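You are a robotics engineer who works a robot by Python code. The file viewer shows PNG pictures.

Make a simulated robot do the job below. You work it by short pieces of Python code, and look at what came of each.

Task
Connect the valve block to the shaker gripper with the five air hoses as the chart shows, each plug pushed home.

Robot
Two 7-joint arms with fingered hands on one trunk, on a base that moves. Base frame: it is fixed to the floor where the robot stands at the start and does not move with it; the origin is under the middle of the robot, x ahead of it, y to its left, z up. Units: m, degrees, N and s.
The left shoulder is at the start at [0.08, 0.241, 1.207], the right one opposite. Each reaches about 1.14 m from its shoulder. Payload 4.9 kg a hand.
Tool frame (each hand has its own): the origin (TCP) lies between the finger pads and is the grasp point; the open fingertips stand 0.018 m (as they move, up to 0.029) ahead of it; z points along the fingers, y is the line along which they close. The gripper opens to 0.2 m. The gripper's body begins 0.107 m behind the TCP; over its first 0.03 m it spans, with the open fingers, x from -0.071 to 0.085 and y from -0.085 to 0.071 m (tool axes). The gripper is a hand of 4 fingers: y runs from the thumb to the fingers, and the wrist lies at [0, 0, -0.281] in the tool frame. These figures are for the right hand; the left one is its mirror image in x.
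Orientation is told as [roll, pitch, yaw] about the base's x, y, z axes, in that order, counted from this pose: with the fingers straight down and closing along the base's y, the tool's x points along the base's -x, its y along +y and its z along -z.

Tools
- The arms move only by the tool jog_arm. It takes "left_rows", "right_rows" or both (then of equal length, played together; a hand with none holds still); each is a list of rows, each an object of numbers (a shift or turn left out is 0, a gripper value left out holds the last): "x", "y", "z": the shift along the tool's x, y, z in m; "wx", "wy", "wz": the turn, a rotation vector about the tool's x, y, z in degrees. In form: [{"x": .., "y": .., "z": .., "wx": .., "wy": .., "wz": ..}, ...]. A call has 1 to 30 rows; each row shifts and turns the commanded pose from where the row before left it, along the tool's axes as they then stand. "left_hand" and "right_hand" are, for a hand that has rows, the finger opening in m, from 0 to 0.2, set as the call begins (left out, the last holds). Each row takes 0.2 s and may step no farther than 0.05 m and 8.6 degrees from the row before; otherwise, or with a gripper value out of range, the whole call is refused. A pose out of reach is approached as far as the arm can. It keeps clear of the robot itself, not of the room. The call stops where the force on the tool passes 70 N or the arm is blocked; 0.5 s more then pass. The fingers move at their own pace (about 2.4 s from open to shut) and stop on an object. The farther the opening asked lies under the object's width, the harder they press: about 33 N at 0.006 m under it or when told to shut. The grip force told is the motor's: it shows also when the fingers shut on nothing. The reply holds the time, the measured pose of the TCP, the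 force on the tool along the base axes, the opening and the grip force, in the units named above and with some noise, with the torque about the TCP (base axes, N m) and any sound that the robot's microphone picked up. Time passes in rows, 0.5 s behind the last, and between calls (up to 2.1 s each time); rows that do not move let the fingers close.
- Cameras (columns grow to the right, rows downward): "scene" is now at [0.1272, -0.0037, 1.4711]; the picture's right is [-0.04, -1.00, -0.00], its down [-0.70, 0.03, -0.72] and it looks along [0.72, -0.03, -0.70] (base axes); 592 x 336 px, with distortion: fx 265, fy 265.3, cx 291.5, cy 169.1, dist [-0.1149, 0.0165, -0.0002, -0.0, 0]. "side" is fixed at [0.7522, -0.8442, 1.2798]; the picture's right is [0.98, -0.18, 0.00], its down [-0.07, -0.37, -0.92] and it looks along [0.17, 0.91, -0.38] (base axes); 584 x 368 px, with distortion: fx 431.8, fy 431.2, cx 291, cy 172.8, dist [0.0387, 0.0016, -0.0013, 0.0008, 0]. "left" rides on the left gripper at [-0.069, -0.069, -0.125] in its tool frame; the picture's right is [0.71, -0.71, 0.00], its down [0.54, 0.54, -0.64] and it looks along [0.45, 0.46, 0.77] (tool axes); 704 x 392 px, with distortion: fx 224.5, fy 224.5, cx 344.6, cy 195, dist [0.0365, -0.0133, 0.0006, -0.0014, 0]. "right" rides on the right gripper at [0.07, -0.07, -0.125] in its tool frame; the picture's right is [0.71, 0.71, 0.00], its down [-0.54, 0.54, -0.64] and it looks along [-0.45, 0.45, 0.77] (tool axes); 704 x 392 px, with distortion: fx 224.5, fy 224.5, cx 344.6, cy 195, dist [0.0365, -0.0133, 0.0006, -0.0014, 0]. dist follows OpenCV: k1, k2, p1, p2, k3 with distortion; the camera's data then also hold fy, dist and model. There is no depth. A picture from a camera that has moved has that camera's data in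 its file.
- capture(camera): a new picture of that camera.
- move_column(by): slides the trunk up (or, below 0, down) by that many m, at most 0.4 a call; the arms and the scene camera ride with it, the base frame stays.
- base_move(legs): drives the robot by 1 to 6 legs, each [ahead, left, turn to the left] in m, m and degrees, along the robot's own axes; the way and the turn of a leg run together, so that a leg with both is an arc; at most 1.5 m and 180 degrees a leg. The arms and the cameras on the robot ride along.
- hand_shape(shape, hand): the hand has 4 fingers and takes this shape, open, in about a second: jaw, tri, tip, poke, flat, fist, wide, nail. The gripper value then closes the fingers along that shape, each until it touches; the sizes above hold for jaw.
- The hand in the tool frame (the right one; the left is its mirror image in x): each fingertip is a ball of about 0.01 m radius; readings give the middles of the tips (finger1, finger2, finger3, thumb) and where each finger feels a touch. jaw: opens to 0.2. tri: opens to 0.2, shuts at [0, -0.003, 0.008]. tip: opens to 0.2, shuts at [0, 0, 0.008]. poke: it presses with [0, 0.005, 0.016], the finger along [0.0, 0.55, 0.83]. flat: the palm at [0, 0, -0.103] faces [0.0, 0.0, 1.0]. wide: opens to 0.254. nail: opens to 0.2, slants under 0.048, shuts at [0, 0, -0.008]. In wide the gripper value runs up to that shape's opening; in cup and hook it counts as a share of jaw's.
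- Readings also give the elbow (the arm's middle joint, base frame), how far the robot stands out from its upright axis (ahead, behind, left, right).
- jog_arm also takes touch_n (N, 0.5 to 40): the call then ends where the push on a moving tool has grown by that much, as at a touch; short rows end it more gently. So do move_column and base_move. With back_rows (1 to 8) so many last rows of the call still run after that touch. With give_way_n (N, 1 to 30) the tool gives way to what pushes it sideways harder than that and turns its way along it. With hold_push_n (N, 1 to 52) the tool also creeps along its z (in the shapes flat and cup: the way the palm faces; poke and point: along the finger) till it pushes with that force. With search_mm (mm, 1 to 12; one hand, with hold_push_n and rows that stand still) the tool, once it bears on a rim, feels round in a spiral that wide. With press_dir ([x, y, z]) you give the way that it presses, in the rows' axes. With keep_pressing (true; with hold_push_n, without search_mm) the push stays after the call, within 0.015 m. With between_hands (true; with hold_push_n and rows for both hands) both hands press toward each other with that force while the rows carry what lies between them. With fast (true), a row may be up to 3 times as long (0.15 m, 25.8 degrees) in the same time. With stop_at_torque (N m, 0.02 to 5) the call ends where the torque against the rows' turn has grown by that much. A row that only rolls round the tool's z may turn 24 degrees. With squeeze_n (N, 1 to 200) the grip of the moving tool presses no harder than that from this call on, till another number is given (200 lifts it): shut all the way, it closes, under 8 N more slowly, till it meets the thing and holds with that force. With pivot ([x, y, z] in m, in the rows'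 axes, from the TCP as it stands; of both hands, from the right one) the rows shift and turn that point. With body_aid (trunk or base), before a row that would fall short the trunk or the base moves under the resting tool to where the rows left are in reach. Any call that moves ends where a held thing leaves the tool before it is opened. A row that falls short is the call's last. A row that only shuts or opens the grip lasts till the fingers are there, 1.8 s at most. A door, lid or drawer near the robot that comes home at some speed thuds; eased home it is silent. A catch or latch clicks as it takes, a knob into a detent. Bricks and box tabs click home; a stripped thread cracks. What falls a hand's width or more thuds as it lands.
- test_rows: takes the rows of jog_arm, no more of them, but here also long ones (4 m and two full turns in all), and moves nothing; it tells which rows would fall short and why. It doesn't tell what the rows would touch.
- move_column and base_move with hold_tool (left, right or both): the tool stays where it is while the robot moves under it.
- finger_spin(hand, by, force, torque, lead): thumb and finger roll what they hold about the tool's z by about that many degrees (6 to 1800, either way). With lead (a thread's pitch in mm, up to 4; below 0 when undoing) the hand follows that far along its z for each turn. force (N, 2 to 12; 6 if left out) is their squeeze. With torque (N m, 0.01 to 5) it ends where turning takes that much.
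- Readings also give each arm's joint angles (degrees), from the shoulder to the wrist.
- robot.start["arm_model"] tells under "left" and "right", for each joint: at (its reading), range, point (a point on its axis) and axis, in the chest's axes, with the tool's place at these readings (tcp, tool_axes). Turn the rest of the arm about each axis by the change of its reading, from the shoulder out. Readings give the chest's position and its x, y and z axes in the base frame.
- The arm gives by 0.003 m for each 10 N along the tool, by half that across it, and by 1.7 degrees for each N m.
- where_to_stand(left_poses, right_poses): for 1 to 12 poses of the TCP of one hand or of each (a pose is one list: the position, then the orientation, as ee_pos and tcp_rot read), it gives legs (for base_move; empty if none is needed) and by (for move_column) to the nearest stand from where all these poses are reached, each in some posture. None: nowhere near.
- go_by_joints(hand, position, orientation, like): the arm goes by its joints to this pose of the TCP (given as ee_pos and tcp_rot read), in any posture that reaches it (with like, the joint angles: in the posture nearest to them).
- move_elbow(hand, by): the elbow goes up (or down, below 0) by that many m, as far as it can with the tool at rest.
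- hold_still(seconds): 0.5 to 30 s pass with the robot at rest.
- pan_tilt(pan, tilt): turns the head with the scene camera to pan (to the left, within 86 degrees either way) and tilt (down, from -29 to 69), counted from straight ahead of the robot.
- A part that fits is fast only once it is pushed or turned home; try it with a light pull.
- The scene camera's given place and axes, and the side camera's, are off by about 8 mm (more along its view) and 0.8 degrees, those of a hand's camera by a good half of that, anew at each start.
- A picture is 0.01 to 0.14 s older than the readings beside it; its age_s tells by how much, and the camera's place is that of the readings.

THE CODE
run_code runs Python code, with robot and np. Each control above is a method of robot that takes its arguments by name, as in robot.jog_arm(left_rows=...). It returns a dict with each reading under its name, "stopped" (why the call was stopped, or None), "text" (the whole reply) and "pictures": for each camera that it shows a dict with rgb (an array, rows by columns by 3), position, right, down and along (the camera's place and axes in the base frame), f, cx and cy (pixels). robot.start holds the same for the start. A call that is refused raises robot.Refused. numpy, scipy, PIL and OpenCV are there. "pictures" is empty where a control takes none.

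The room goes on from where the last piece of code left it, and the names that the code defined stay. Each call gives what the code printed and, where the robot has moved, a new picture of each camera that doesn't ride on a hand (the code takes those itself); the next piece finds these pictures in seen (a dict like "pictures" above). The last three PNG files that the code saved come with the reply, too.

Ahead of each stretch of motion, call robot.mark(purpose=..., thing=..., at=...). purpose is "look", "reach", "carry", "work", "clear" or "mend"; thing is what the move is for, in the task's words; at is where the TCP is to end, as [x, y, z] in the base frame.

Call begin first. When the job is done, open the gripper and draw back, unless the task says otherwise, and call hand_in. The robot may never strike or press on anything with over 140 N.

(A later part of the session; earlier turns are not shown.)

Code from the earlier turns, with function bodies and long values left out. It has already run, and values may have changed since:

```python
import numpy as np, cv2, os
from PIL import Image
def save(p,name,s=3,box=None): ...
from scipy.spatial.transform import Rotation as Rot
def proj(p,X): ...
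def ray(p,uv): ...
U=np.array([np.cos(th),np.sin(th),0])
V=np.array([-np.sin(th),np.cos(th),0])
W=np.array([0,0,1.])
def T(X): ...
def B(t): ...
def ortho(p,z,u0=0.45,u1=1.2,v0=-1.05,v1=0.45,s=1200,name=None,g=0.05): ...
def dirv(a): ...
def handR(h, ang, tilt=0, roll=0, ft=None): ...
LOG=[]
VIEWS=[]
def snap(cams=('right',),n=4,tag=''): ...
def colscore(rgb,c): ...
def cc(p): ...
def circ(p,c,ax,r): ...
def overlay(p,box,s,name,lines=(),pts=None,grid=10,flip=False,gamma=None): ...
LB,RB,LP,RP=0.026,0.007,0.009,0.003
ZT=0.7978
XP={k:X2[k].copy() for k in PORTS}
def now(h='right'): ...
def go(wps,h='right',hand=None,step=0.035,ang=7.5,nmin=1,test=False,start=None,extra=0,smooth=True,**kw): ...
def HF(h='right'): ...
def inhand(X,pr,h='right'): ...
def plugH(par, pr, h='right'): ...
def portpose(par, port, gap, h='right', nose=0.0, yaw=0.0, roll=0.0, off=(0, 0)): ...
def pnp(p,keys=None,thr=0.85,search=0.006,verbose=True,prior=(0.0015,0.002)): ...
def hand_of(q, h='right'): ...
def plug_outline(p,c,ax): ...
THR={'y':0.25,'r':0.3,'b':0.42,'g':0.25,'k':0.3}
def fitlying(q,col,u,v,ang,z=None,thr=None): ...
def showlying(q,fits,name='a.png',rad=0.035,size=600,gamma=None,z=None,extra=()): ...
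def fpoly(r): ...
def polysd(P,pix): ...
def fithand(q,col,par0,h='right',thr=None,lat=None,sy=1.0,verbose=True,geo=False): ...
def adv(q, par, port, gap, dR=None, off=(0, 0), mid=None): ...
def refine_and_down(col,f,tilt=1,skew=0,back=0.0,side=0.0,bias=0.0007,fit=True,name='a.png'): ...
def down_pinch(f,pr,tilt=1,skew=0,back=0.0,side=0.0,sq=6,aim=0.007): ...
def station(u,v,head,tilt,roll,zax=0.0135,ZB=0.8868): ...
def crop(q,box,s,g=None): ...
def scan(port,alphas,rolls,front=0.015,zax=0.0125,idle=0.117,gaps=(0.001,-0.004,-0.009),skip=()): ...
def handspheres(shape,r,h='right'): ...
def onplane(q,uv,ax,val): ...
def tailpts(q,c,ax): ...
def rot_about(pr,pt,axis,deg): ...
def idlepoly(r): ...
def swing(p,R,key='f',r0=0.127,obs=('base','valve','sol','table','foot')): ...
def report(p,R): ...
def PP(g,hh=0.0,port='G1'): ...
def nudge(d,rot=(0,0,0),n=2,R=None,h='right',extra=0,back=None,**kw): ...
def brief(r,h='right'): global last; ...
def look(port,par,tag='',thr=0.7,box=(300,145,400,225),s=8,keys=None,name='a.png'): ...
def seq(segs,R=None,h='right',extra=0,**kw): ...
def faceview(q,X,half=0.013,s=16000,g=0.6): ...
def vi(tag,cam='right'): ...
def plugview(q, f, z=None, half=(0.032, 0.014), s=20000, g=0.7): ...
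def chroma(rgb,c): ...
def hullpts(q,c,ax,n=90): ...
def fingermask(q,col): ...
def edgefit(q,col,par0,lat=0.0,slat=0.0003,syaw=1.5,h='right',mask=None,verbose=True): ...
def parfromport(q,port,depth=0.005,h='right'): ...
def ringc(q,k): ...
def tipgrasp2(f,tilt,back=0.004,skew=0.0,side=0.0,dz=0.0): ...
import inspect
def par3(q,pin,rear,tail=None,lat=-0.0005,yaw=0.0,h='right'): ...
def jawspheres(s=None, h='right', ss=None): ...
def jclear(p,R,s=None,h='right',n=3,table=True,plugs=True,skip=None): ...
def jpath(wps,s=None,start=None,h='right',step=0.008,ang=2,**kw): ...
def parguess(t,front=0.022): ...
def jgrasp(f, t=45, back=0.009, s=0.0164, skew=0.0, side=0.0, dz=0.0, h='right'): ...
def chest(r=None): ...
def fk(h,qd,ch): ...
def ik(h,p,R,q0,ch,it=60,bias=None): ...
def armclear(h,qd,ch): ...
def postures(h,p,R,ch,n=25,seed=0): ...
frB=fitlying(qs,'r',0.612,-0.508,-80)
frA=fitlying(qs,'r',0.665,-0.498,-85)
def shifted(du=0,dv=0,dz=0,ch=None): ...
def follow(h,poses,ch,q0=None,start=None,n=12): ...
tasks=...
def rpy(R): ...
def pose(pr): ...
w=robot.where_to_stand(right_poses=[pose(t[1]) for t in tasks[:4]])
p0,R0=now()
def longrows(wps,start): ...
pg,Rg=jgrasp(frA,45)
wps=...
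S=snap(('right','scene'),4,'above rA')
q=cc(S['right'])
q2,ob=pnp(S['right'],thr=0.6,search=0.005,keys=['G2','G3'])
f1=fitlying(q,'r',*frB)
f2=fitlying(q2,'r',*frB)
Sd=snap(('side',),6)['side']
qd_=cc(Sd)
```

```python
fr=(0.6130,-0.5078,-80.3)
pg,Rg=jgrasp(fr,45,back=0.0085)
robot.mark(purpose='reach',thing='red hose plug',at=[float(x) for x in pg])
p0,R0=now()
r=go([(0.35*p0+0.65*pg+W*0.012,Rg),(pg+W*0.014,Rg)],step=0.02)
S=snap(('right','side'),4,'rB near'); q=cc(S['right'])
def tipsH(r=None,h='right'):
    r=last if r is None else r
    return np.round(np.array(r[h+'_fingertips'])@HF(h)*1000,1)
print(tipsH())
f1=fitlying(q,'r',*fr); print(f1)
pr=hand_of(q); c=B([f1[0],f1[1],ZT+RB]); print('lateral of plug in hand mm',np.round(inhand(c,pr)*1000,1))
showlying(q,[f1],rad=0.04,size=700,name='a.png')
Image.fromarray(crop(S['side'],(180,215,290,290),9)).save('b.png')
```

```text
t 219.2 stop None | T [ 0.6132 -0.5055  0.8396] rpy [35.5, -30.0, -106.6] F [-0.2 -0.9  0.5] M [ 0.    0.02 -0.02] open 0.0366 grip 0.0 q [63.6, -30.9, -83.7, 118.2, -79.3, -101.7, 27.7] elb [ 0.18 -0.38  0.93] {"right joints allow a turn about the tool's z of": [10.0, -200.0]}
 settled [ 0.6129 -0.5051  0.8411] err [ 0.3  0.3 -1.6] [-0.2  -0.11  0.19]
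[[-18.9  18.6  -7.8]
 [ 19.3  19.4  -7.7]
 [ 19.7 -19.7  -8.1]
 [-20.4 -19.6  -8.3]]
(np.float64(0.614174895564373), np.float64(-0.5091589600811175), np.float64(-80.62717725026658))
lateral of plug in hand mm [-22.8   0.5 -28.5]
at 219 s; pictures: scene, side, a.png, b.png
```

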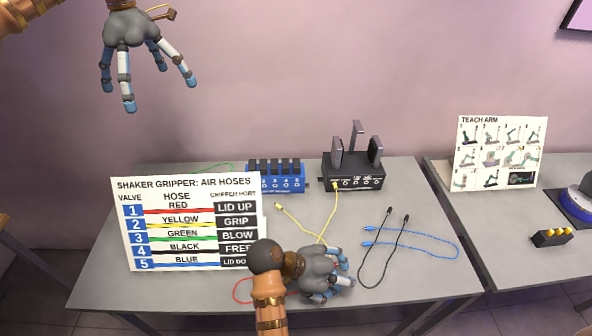

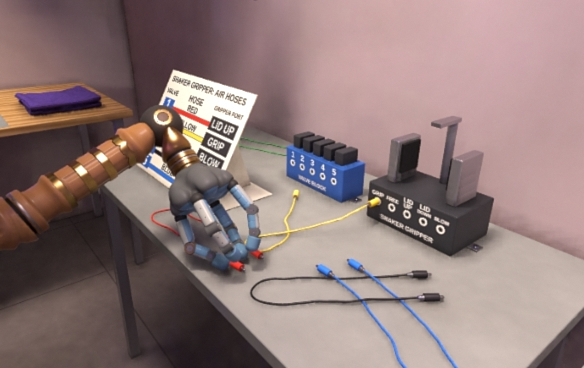

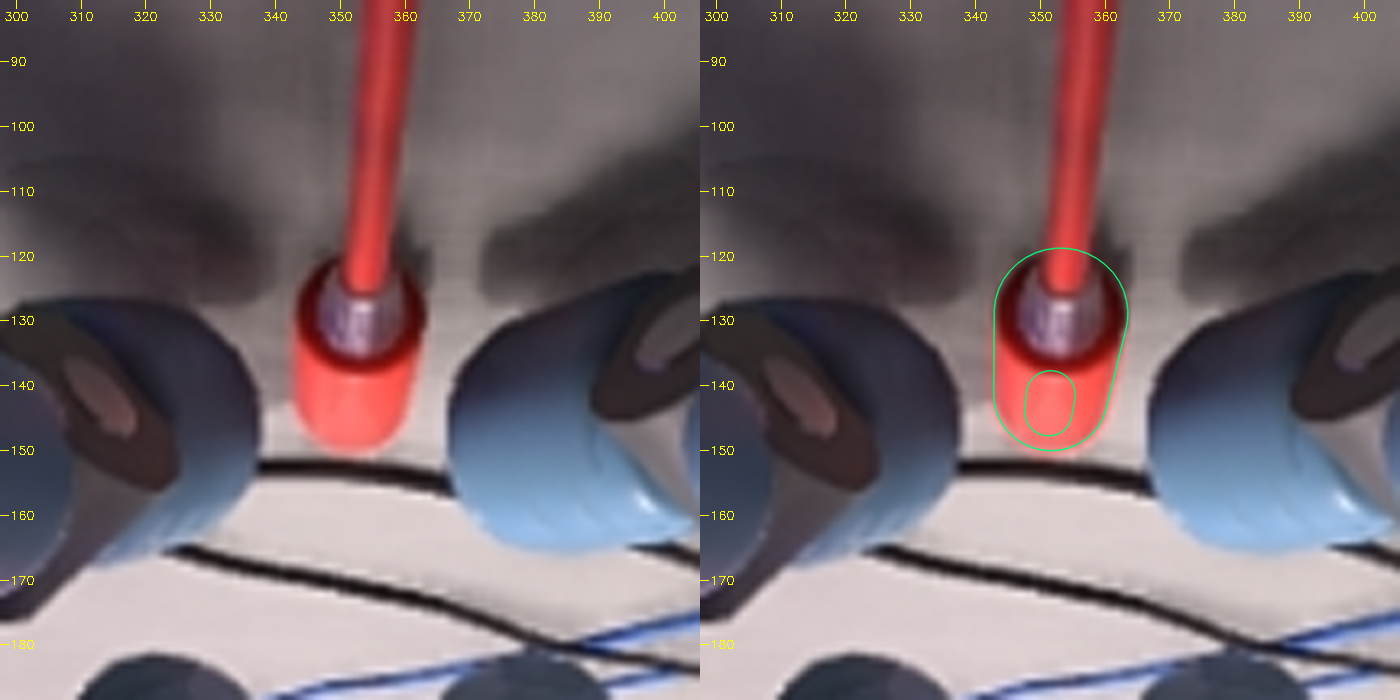

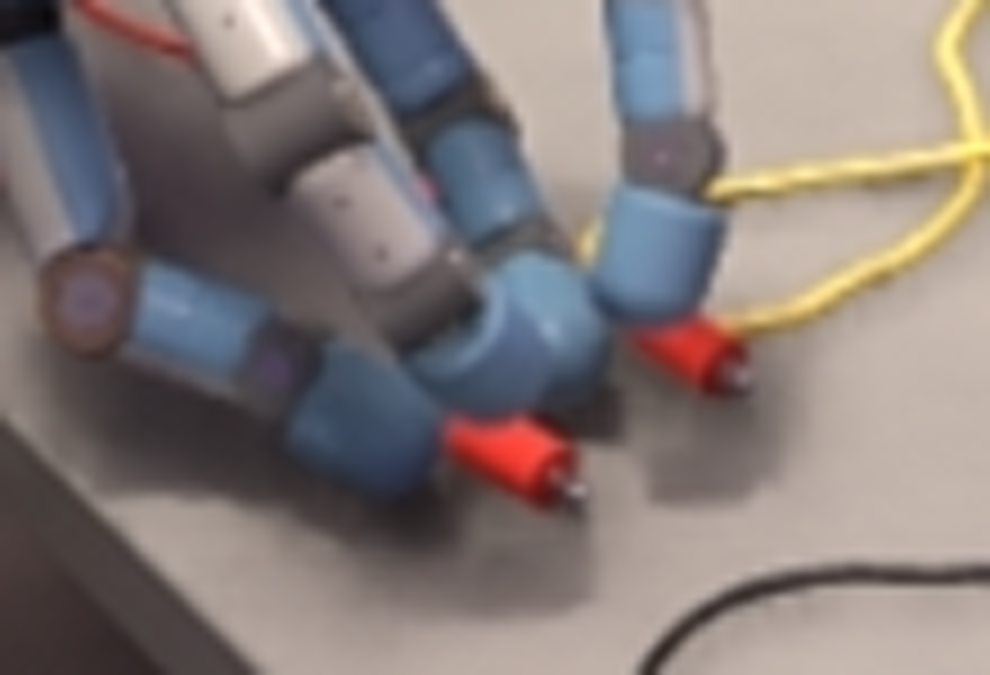

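```python
l_=T(dirv(-80.3+90))
r=seq([((0.6*l_[0],0.6*l_[1],-8),2),((0,0,-10),5)],touch_n=4,right_hand=0.029)
print(tipsH())
S=snap(('right','side'),4,'rB down'); q=cc(S['right'])
Image.fromarray(np.hstack([overlay(q,(312,115,392,195),9,None,[],grid=5,gamma=0.7),crop(S['side'],(195,220,275,300),9)])).save('a.png')
```

```text
t 221.2 T [ 0.6135 -0.5042  0.8279] [35.4, -30.1, -106.6] F [-0.1  0.5  1.7] M [0. 0. 0.] open 0.0292 grip 0.0 stop stopped in row 7 (right hand): the force on the tool changed by as much as was asked; the commanded pose now lies on the row's line, as far along as the tool got heard None
   touch [None, None, None, [6.5, -25.2, 18.5]] tips [[24.5, -0.2, 8.2], [-0.6, 23.2, 7.9], [-23.9, 0.3, 8.2], [-0.5, -23.9, 7.7]]
[[-17.5  17.2  -8.2]
 [ 16.8  16.   -7.9]
 [ 17.1 -16.7  -8.2]
 [-16.5 -17.3  -7.7]]
at 221 s; pictures: scene, side, a.png
```

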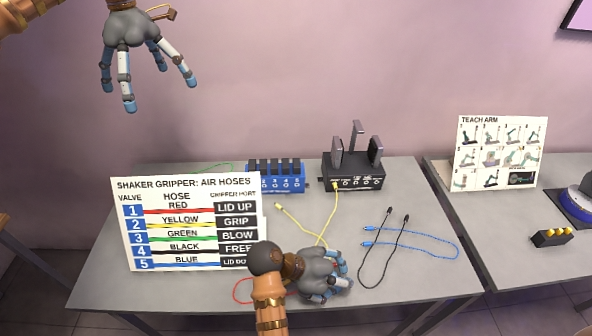

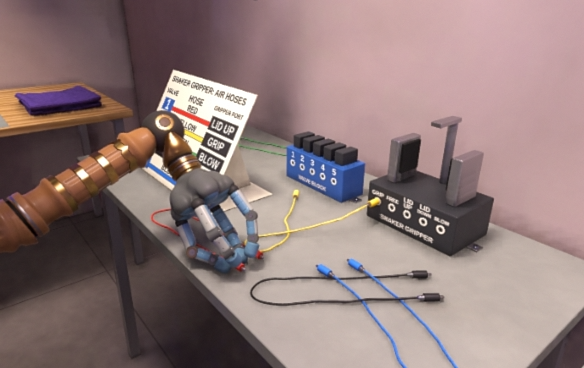

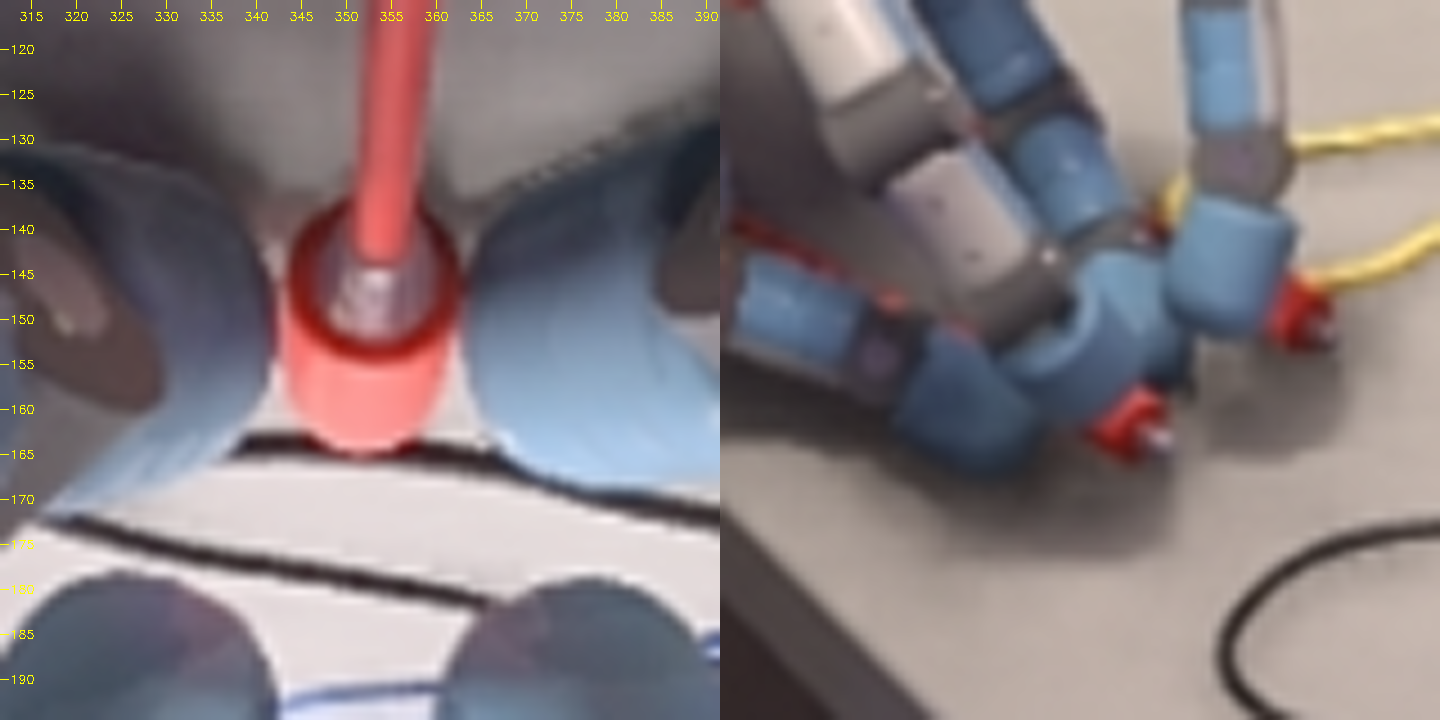

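```python
r=seq([((0,0,-4),2)],extra=3,right_hand=0.0,squeeze_n=16)
print(tipsH())
S=snap(('right','side'),4,'rB pinched'); q=cc(S['right'])
Image.fromarray(np.hstack([overlay(q,(312,115,392,195),9,None,[],grid=5,gamma=0.7),crop(S['side'],(195,220,275,300),9)])).save('a.png')
```

```text
t 222.7 T [ 0.6146 -0.5049  0.8251] [35.3, -30.2, -106.6] F [-0.8 -0.8  4.5] M [-0.03  0.01 -0.01] open 0.0143 grip 11.1 stop None heard None
   touch [[12.3, -0.3, 6.9], None, None, [3.0, -11.3, 7.5]] tips [[18.1, 2.8, 6.3], [2.9, 8.0, 5.8], [-5.5, -2.9, 6.4], [0.2, -16.3, 6.0]]
[[-10.8  14.8  -6.3]
 [  3.6   7.7  -5.8]
 [  1.8  -5.9  -6.4]
 [-11.7 -11.4  -6. ]]
at 223 s; pictures: scene, side, a.png
```

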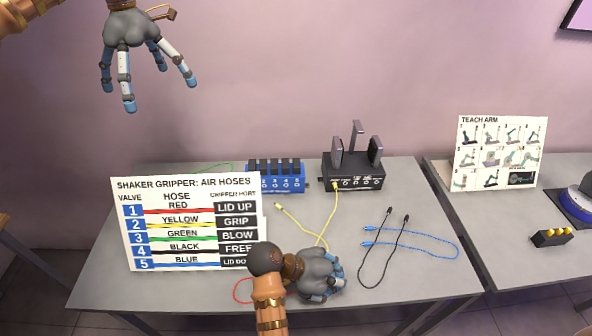

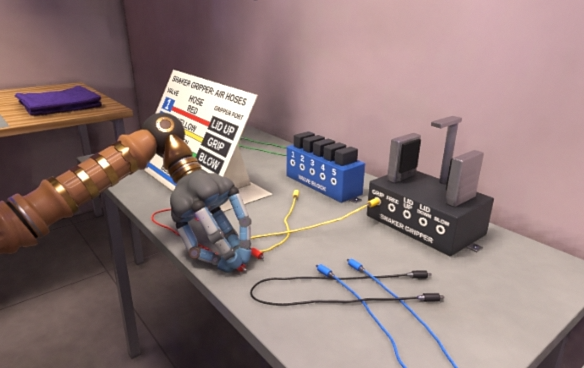

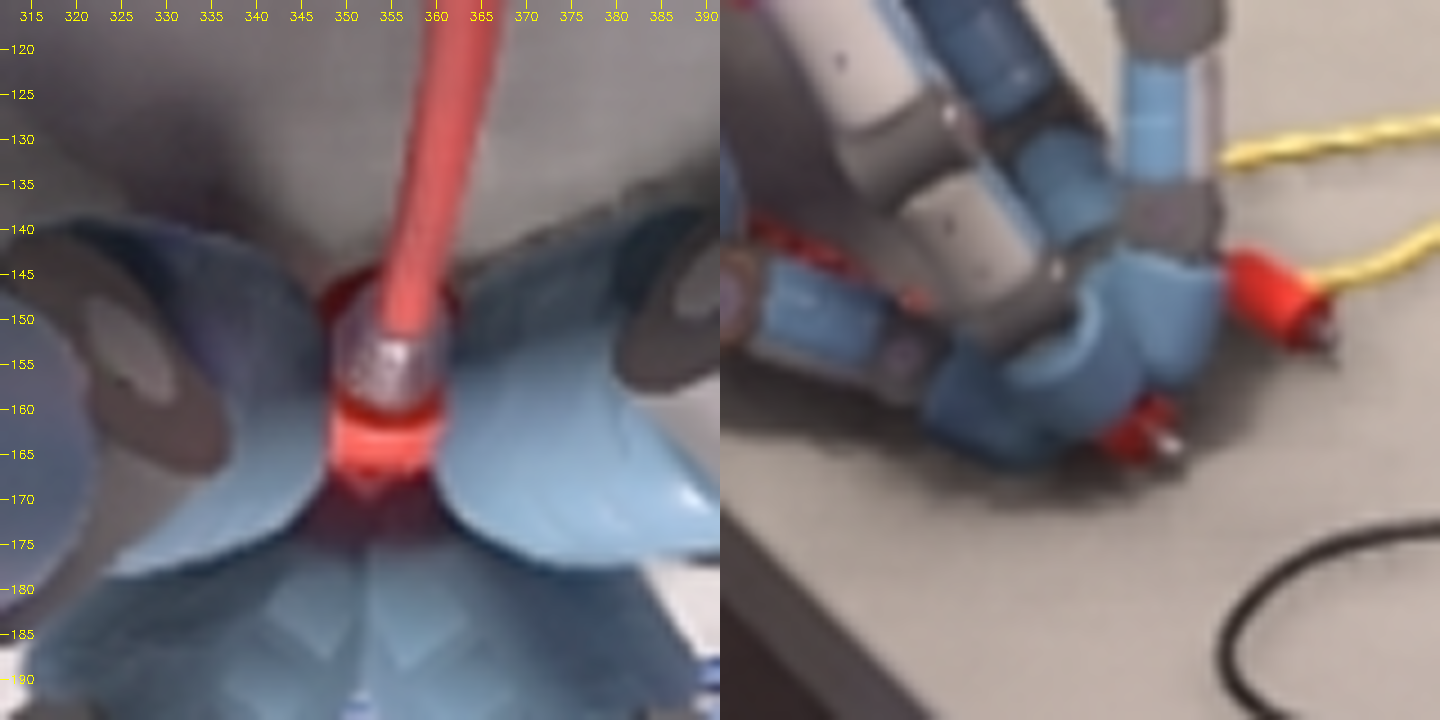

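```python
pv,Rv=portpose(parguess(45),XP['V1'],0.0,roll=45)
robot.mark(purpose='carry',thing='red hose plug to valve port 1',at=[float(x) for x in pv])
r=seq([((0,0,6),1),((2,6,24),2),((3,6,10),1)],extra=1)
print(tipsH())
S=snap(('right','side'),6,'rB lifted'); q=cc(S['right'])
Image.fromarray(np.hstack([overlay(q,(325,130,385,190),12,None,[],grid=5,gamma=0.5),crop(S['side'],(195,200,275,280),9)])).save('a.png')
```

```text
t 224.1 T [ 0.6172 -0.4948  0.8647] [35.3, -30.2, -106.7] F [ 0.3 -0.5  0.6] M [-0.04  0.01 -0.02] open 0.0119 grip 7.6 stop None heard None
   touch [[13.2, 0.6, 7.9], None, None, [2.7, -12.0, 9.0]] tips [[17.6, 2.4, 7.2], [2.3, 7.9, 7.4], [-7.2, -2.7, 7.1], [-0.2, -18.1, 6.5]]
[[-10.7  14.1  -7.2]
 [  4.    7.2  -7.4]
 [  3.2  -7.   -7.1]
 [-12.7 -12.9  -6.5]]
at 224 s; pictures: scene, side, a.png
```

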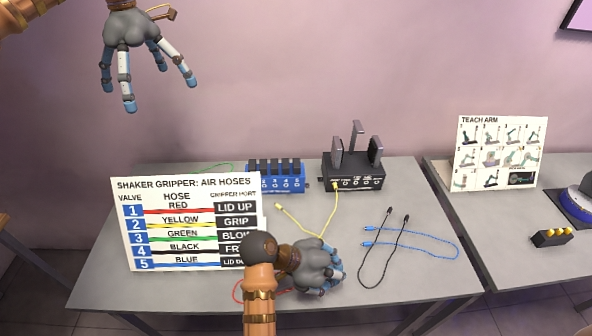

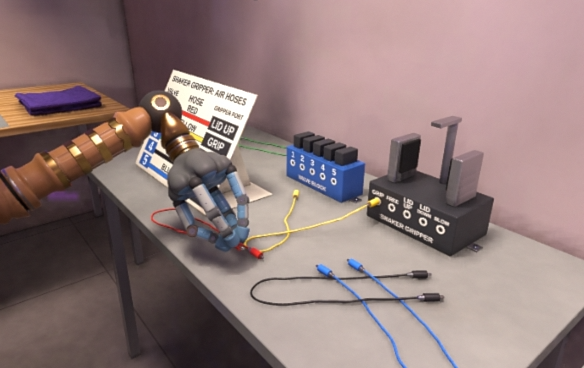

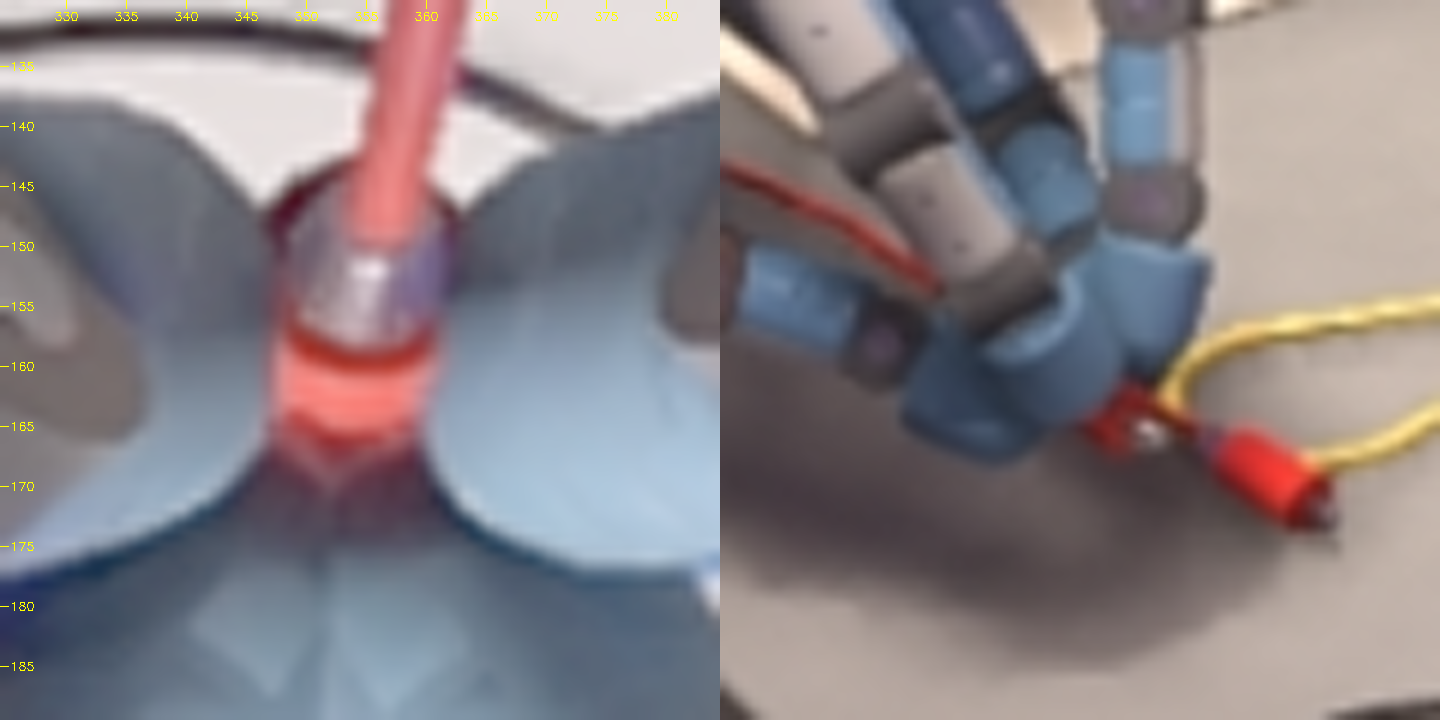

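```python
S=snap(('right','side'),12,'rB lifted2'); ql=cc(S['right']); qdn=cc(VIEWS[vi('rB down')])
def plug_lines(q,c,ax):
    rear=c-ax*LB/2
    return [circ(q,rear,ax,0.0066),circ(q,rear,ax,0.0042),circ(q,rear-ax*0.0105,ax,0.0031),circ(q,rear-ax*0.0105,ax,0.002),circ(q,c+ax*LB/2,ax,0.0068)]
def zoomv(q,box,s,lines=(),gamma=0.6):
    im=(255*(q['rgb'][box[1]:box[3],box[0]:box[2]]/255.)**gamma).astype(np.uint8)
    im=cv2.resize(im,None,fx=s,fy=s,interpolation=cv2.INTER_LANCZOS4)
    for l in lines:
        p=((np.array(l)-[box[0],box[1]]+0.5)*s-0.5); cv2.polylines(im,[np.round(p*8).astype(np.int32)],False,(0,255,120),1,cv2.LINE_AA,3)
    for x in range(int(np.ceil(box[0]/2)*2),box[2],2): X_=int((x-box[0]+0.5)*s); cv2.line(im,(X_,0),(X_,6),(255,255,0),1); (x%4==0) and cv2.putText(im,str(x),(X_-12,18),0,0.4,(255,255,0),1)
    for y in range(int(np.ceil(box[1]/2)*2),box[3],2): Y_=int((y-box[1]+0.5)*s); cv2.line(im,(0,Y_),(6,Y_),(255,255,0),1); (y%4==0) and cv2.putText(im,str(y),(8,Y_+4),0,0.4,(255,255,0),1)
    return im
fd=fitlying(qdn,'r',0.6142,-0.5085,-80.5); print(fd)
c=B([fd[0],fd[1],ZT+RB]); ax=dirv(fd[2])
b1=(338,132,368,170); b2=(339,138,369,176)
Image.fromarray(np.hstack([zoomv(qdn,b1,20),zoomv(qdn,b1,20,plug_lines(qdn,c,ax)),zoomv(ql,b2,20)])).save('a.png')
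prd=hand_of(qdn); print('down: rear in hand',inhand(c-ax*LB/2,prd)*1000,proj(qdn,np.array([c-ax*LB/2,c-ax*(LB/2+0.0105),c+ax*LB/2])))
sd0=cc(VIEWS[vi('rB down','side')]); sd1=cc(S['side'])
cl=c+(hand_of(ql)[0]-prd[0])
Image.fromarray(np.hstack([zoomv(sd0,(228,256,256,280),24,plug_outline(sd0,c,ax)),zoomv(sd1,(227,235,255,259),24,plug_outline(sd1,cl,ax))])).save('b.png')
```

```text
(np.float64(0.6149464012061632), np.float64(-0.509995927730991), np.float64(-79.64003715175107))
down: rear in hand [-23.5639   0.3766 -11.5148] [[352.8024 145.5835]
 [353.2597 140.3823]
 [351.9022 155.8156]]
at 224 s; pictures: a.png, b.png
```

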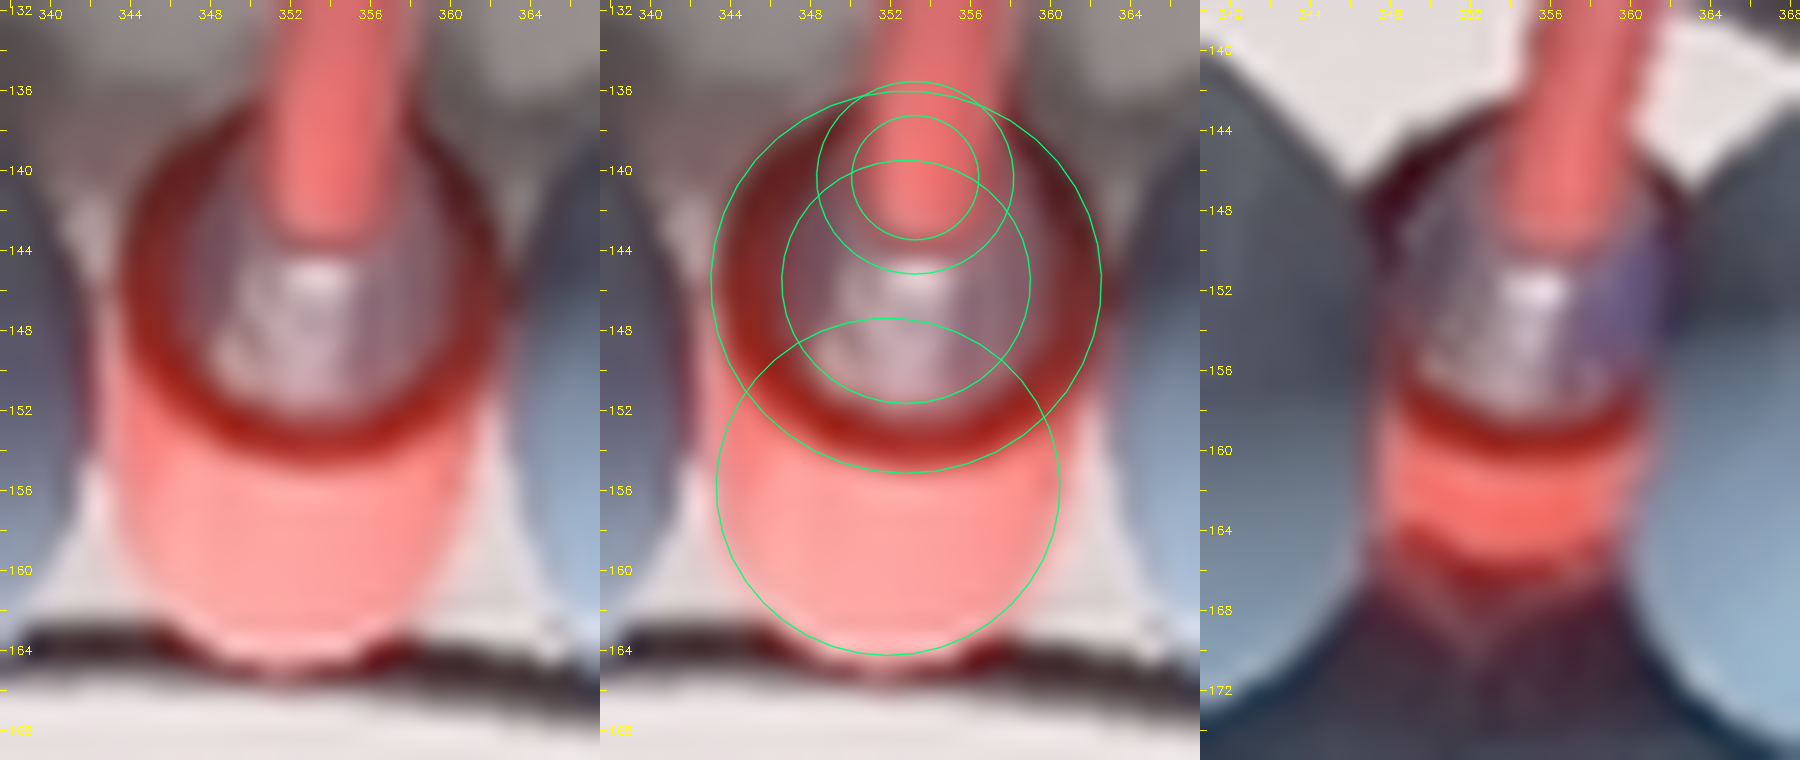

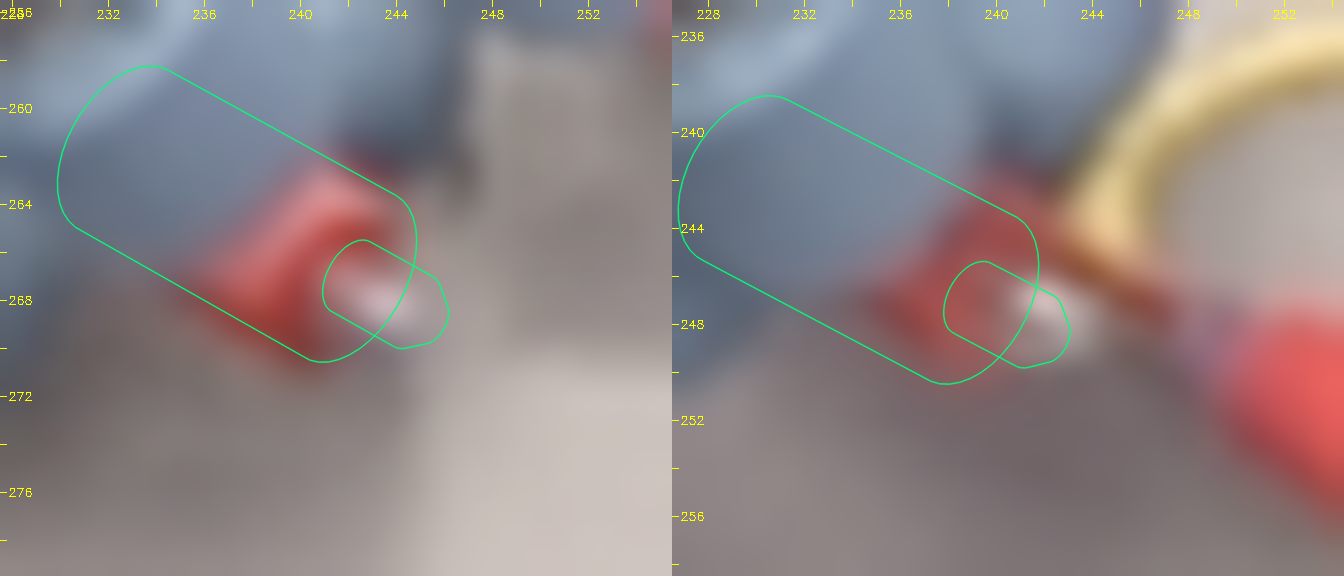

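```python
T45=np.radians(45)
def aheadv(t=45): return np.array([np.cos(np.radians(t)),0,-np.sin(np.radians(t))])
def parJ(q,rear,hosetop,ahead,t=45,h='right',verbose=True):
    pr=hand_of(q,h); o=inhand(q['position'],pr,h); a0=aheadv(t)
    d=ray(q,rear)@pr[1]@HF(h); P0=o+d*(ahead-o@a0)/(d@a0)
    d=ray(q,(hosetop[0],hosetop[1]-3.7))@pr[1]@HF(h); P1=o+d*(ahead-0.0105-o@a0)/(d@a0)
    a=P0-P1; a/=np.linalg.norm(a)
    par=np.r_[P0+a*LB,np.degrees(np.arctan2(a[1],a[0])),np.degrees(np.arcsin(a[2]))]
    if verbose: print('rear',np.round(P0*1000,1),'front',np.round(par[:3]*1000,1),'side angle %.1f pitch %.1f'%(np.degrees(np.arcsin(a[1])),par[4]))
    return par
def portposeJ(par,port,gap,h='right',nose=0.0,yaw=0.0,roll=0.0,off=(0,0)):
    # hand pose that puts the pin's tip 'gap' before the port with the plug along +u
    y,p=np.radians(par[3:5]); a=np.array([np.cos(p)*np.cos(y),np.cos(p)*np.sin(y),np.sin(p)])
    t=np.degrees(np.arctan2(-a[2],a[0])); R=handR(h,-np.degrees(np.arcsin(a[1])),t)
    R=Rot.from_rotvec(U*np.radians(roll)).as_matrix()@R
    R=Rot.from_rotvec(W*np.radians(yaw)).as_matrix()@Rot.from_rotvec(-V*np.radians(nose)).as_matrix()@R
    c,ax=plugH(par,(np.zeros(3),R),h); tip=c+ax*(LB/2+LP)
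    return port-gap*U+off[0]*V+off[1]*W-tip,R
a_dn=inhand(c-ax*LB/2,prd)@aheadv(); print('ahead at down',a_dn)
parJ(qdn,(353.2,145.6),(353.7,144.1),a_dn)
AH=a_dn+0.0025
par=parJ(ql,(355.3,151.6),(356.3,150.2),AH)
pv,Rv=portposeJ(par,XP['V1'],0.018,roll=45); print(T(pv),T(plugH(par,(pv,Rv))[1]))
wps=[(B([0.66,-0.475,0.885]),handR('right',-52,45)),(B([0.735,-0.44,0.895]),handR('right',-12,45,5)),(B([0.82,-0.375,0.892]),handR('right',6,45,24)),(B([0.88,-0.295,0.875]),handR('right',5,45,42)),(pv,Rv)]
print(jpath(wps)); print(jclear(*portposeJ(par,XP['V1'],-0.009,roll=45)))
go(wps,test=True,step=0.03,ang=6.5)
```

```text
ahead at down -0.008519959777776791
rear [-23.6   0.6 -11.5] front [ -5.2   0.9 -29.9] side angle 0.5 pitch -45.1
rear [-19.4   2.2 -10.9] front [ -0.5   1.9 -28.8] side angle -0.7 pitch -43.6
[ 0.9161 -0.2628  0.8606] [1. 0. 0.]
[(-7.3, 'chart', 'cam', 0.94), (16.6, 'foot', 'LR0', 1.0), (20.6, 'table', 'LR0', 1.0), (23.8, 'gusset-0.2', 'LL0', 0.97), (27.0, 'valve', 'UR1', 1.0)]
[(-0.0, 'valve', 'UR1'), (14.2, 'sol1', 'UL1'), (16.2, 'sol2', 'UL1')]
21 every row is in reach
right fingertips at the last pose, as now bent (base frame): [[0.922, 0.222, 0.861], [0.936, 0.217, 0.863], [0.941, 0.208, 0.852], [0.93, 0.205, 0.84]]
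at 224 s; pictures: scene, side
```

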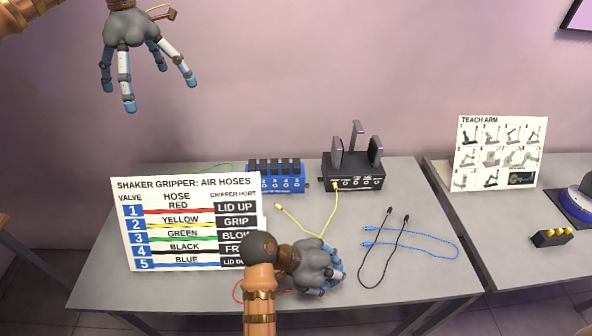

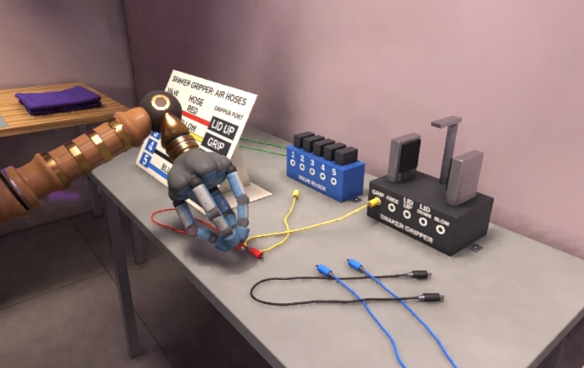

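```python
def jawspheres(s=None,h='right',ss=None):
    S=[];N=[]
    for nm,sf,sl in [('UL',1,1),('UR',1,-1),('LL',-1,1),('LR',-1,-1)]:
        if s is None:
            P=fpoly(0.0178 if sf<0 else 0.011).copy()
            Q=np.c_[sf*P[:,0]/2**.5,sl*P[:,0]/2**.5,-P[:,1]]
            tip=np.array([-0.0117,sl*0.0135,-0.0068]) if sf<0 else np.array([0.0035,sl*0.007,-0.0072])
            Q+=np.outer([0,0.5,0.9,1],tip-Q[3])
        else:
            P=fpoly(s*2**.5); Q=np.c_[sf*P[:,0]/2**.5,sl*P[:,0]/2**.5,-P[:,1]]
        for i in range(3):
            for t in np.linspace(0,1,14 if i<2 else 6): S.append(list(Q[i]+t*(Q[i+1]-Q[i]))+[0.0105]); N.append(nm+str(i))
    for z,rr in [(-0.113,0.059),(-0.13,0.059),(-0.145,0.055),(-0.16,0.042)]:
        for a in np.arange(0,360,12): S.append([rr*np.cos(np.radians(a)),rr*np.sin(np.radians(a)),-z,0.010]); N.append('palm')
    for z in np.arange(-0.17,-0.29,-0.015): S.append([0,0,-z,0.040]); N.append('wrist')
    S.append([0,0,0.281,0.055]); N.append('wristball')
    S.append([-0.105,0,0.133,0.020]); N.append('cam')
    for t in np.linspace(0,1,6): S.append([-0.04-0.065*t,0,0.195-0.055*t,0.012]); N.append('strut')
    S=np.array(S); S[:,:3]=S[:,:3]@HF(h).T
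    return S,N
pv,Rv=portposeJ(par,XP['V1'],0.012,roll=48)
wps=[(B([0.66,-0.475,0.885]),handR('right',-52,45)),(B([0.74,-0.445,0.895]),handR('right',-12,45,5)),(B([0.84,-0.39,0.888]),handR('right',6,45,26)),(B([0.905,-0.325,0.870]),handR('right',7,45,45)),(pv,Rv)]
pc=jpath(wps); print(pc); print(jclear(*portposeJ(par,XP['V1'],-0.009,roll=48)),jclear(pv,Rv,n=4))
assert pc[0][0]>6
r=go(wps,step=0.03,ang=6.5)
print(tipsH())
S=snap(('right','side'),8,'V1 pre'); q,ob=pnp(S['right'],thr=0.7,search=0.005)
save(q,'a.png',2)
def viewJ(q,par,port,name='b.png',box=(330,132,380,186),s=14,h='right',gamma=0.6):
    pr=hand_of(q,h); c,ax=plugH(par,pr,h); tip=c+ax*(LB/2+LP)
    print('tip-port (u,v,z) mm',np.round(T(tip-port)*1000,1),'axis yaw %.1f pitch %.1f'%(np.degrees(np.arctan2(ax@V,ax@U)),np.degrees(np.arcsin(ax[2]))))
    L_=plug_lines(q,c,ax)+[circ(q,port,U,0.0095),circ(q,port,U,0.003)]
    Image.fromarray(np.hstack([zoomv(q,box,s,(),gamma),zoomv(q,box,s,L_,gamma)])).save(name)
    return T(tip-port)*1000
e=viewJ(q,par,XP['V1'])
```

```text
[(12.6, 'chart', 'cam', 0.97), (13.5, 'foot', 'LR1', 1.0), (17.0, 'table', 'LR0', 1.0), (22.3, 'valve', 'UR1', 1.0), (28.7, 'gusset-0.2', 'LL0', 1.0)]
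[(1.3, 'valve', 'UR1'), (15.8, 'sol1', 'UL1'), (17.0, 'table', 'LR0')] [(13.0, 'chart', 'strut'), (13.5, 'foot', 'LR0'), (17.0, 'table', 'LR0'), (22.3, 'valve', 'UR1')]
t 228.2 stop stopped in row 19 (right hand): the held thing left the tool; the commanded pose is now the measured one | T [ 0.8729 -0.3659  0.8843] rpy [54.0, -1.1, -25.2] F [ 0.2 -0.7  0.2] M [-0.01  0.    0.01] open 0.0048 grip 9.9 q [45.2, 8.6, -62.3, 117.5, 20.9, -68.2, -14.3] elb [ 0.33 -0.63  0.87] {"right joints allow a turn about the tool's z of": [190.0, -300.0], 'stopped in row 19 (right hand)': 'the held thing left the tool; the commanded pose is now the measured one'}
 settled [ 0.8702 -0.3676  0.8846] err [ -51.9 -104.1   24.9] [-14.2   -1.48   4.88]
[[ -9.3   7.4  -9.5]
 [  7.    7.   -9.7]
 [  5.2  -7.9 -10.1]
 [-13.3 -13.4  -7.7]]
pnp [('V1', np.float64(0.88)), ('V5', np.float64(0.87)), ('G3', np.float64(0.86)), ('G4', np.float64(0.87))] shift [ 0.1 -1.9 -1.9] [ 0.03 -0.03  0.08] res [-0.01 -0.09 -0.    0.16  0.05 -0.07 -0.06 -0.  ]
tip-port (u,v,z) mm [ -64.9 -107.2   19.5] axis yaw 5.0 pitch 0.8
at 228 s; pictures: scene, side, a.png, b.png
```

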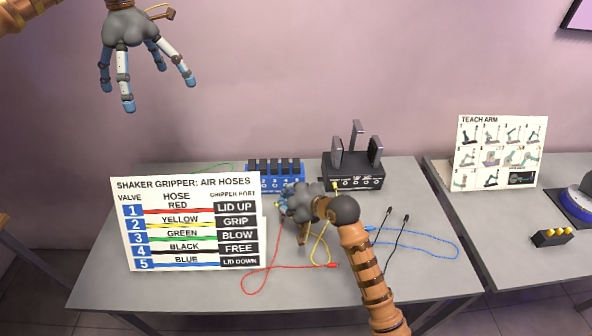

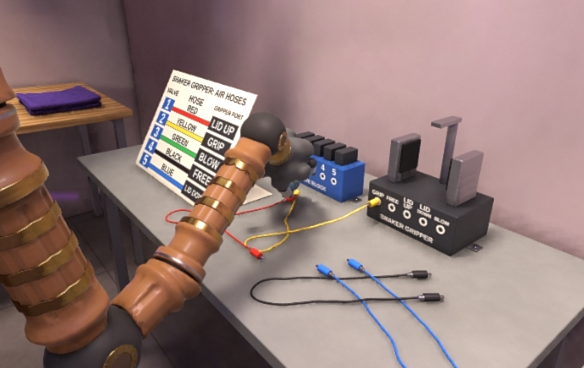

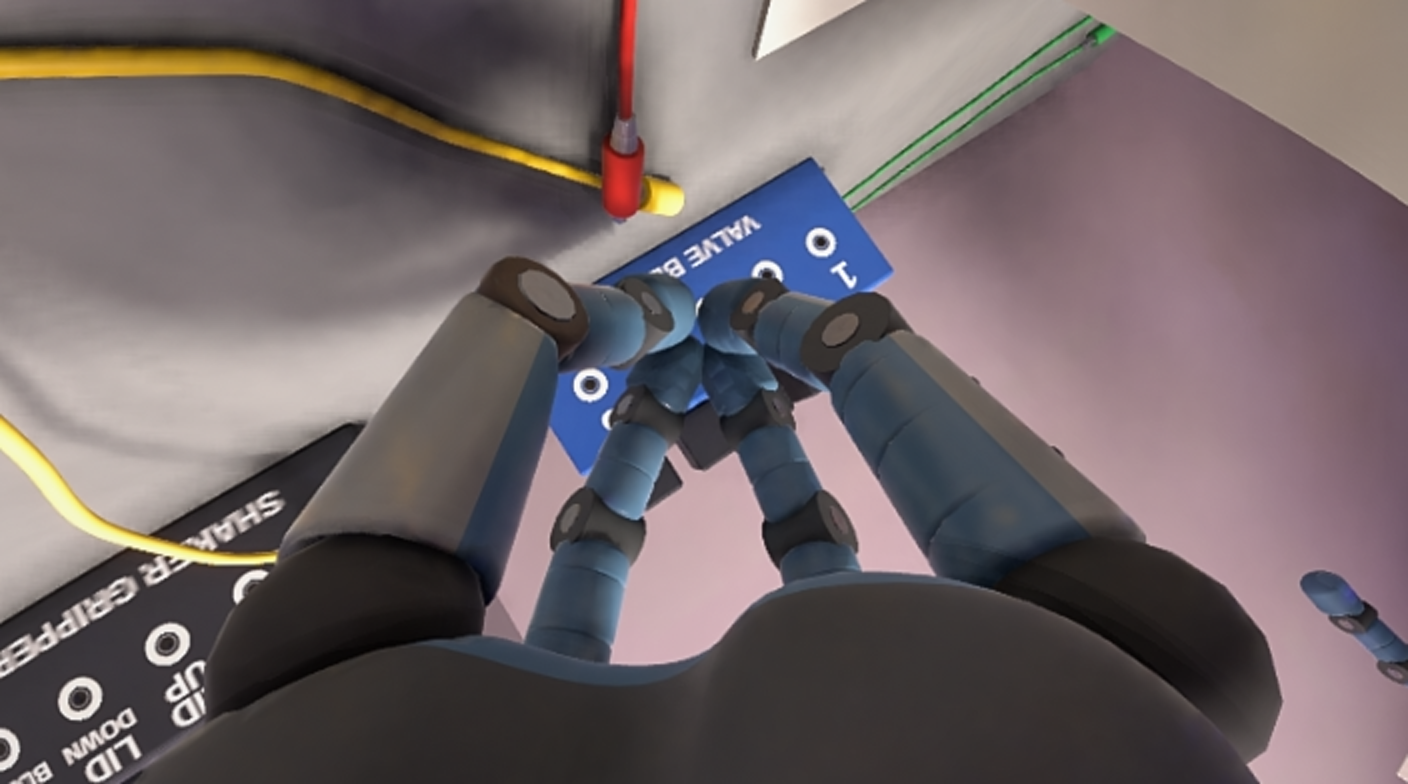

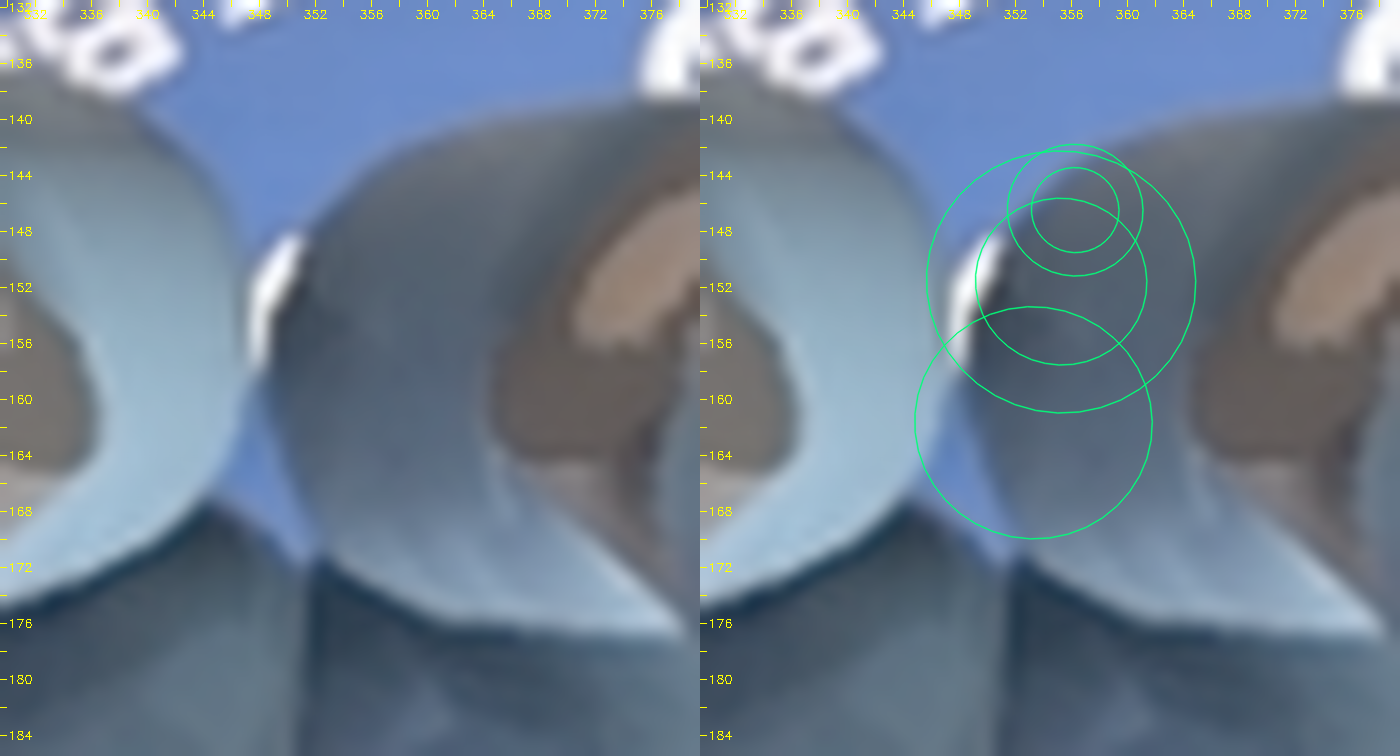

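```python
import linecache,re
ks=sorted([k for k in linecache.cache if str(k).startswith('code')],key=lambda k:int(re.sub(r'\D','',k) or 0))
print(len(ks),ks[:3],ks[-3:])
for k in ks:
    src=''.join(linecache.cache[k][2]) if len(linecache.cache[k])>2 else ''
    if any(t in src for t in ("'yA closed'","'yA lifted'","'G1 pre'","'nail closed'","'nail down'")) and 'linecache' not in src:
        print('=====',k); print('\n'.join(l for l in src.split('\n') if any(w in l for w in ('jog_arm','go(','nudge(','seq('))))
for r in LOG[-8:]:
    print(r['time_s'],r['right_opening'],r['right_gripper_force'],tipsH(r).tolist())
S=snap(('right','scene','side'),6,'red dropped'); q,ob=pnp(S['right'],thr=0.7,search=0.005)
print(tipsH(robot.capture(camera='right')) if 'right_fingertips' in robot.capture(camera='right') else '')
ortho(cc(S['scene']),ZT+0.005,0.53,1.0,-0.75,-0.1,1700,'a.png')
Image.fromarray(np.hstack([zoomv(q,(280,45,360,125),9,gamma=0.8),crop(S['side'],(255,165,335,245),9)])).save('b.png')
```

```text
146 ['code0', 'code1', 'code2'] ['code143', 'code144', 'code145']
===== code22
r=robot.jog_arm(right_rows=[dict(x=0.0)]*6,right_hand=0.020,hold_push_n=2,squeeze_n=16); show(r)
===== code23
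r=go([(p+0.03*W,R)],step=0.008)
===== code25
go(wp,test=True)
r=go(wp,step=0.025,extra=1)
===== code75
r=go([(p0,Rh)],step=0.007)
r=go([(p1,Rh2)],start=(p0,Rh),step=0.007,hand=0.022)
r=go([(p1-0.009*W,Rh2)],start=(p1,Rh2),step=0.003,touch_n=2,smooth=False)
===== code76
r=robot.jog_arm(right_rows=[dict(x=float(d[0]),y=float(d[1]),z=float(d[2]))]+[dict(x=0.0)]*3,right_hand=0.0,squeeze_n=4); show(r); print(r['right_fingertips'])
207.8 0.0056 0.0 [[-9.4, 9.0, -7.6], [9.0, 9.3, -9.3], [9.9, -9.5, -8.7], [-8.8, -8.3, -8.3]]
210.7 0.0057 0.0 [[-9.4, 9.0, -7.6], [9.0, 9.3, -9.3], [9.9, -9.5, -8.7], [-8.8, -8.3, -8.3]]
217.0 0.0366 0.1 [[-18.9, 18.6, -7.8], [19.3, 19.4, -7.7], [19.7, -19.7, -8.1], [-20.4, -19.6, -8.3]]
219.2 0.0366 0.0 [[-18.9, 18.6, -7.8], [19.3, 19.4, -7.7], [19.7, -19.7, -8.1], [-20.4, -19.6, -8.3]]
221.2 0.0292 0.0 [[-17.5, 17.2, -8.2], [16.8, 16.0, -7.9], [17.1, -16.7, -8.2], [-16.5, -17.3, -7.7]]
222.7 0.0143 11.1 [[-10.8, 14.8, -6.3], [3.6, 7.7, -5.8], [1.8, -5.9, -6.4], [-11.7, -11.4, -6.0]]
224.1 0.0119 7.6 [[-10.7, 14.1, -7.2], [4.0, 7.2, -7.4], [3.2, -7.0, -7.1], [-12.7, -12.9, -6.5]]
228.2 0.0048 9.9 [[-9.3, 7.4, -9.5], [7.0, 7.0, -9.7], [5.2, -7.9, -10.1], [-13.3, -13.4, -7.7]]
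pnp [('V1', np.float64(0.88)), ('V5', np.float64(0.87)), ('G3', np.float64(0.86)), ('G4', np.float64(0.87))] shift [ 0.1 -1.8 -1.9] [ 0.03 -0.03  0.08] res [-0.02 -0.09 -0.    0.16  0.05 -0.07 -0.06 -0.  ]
at 228 s; pictures: a.png, b.png
```

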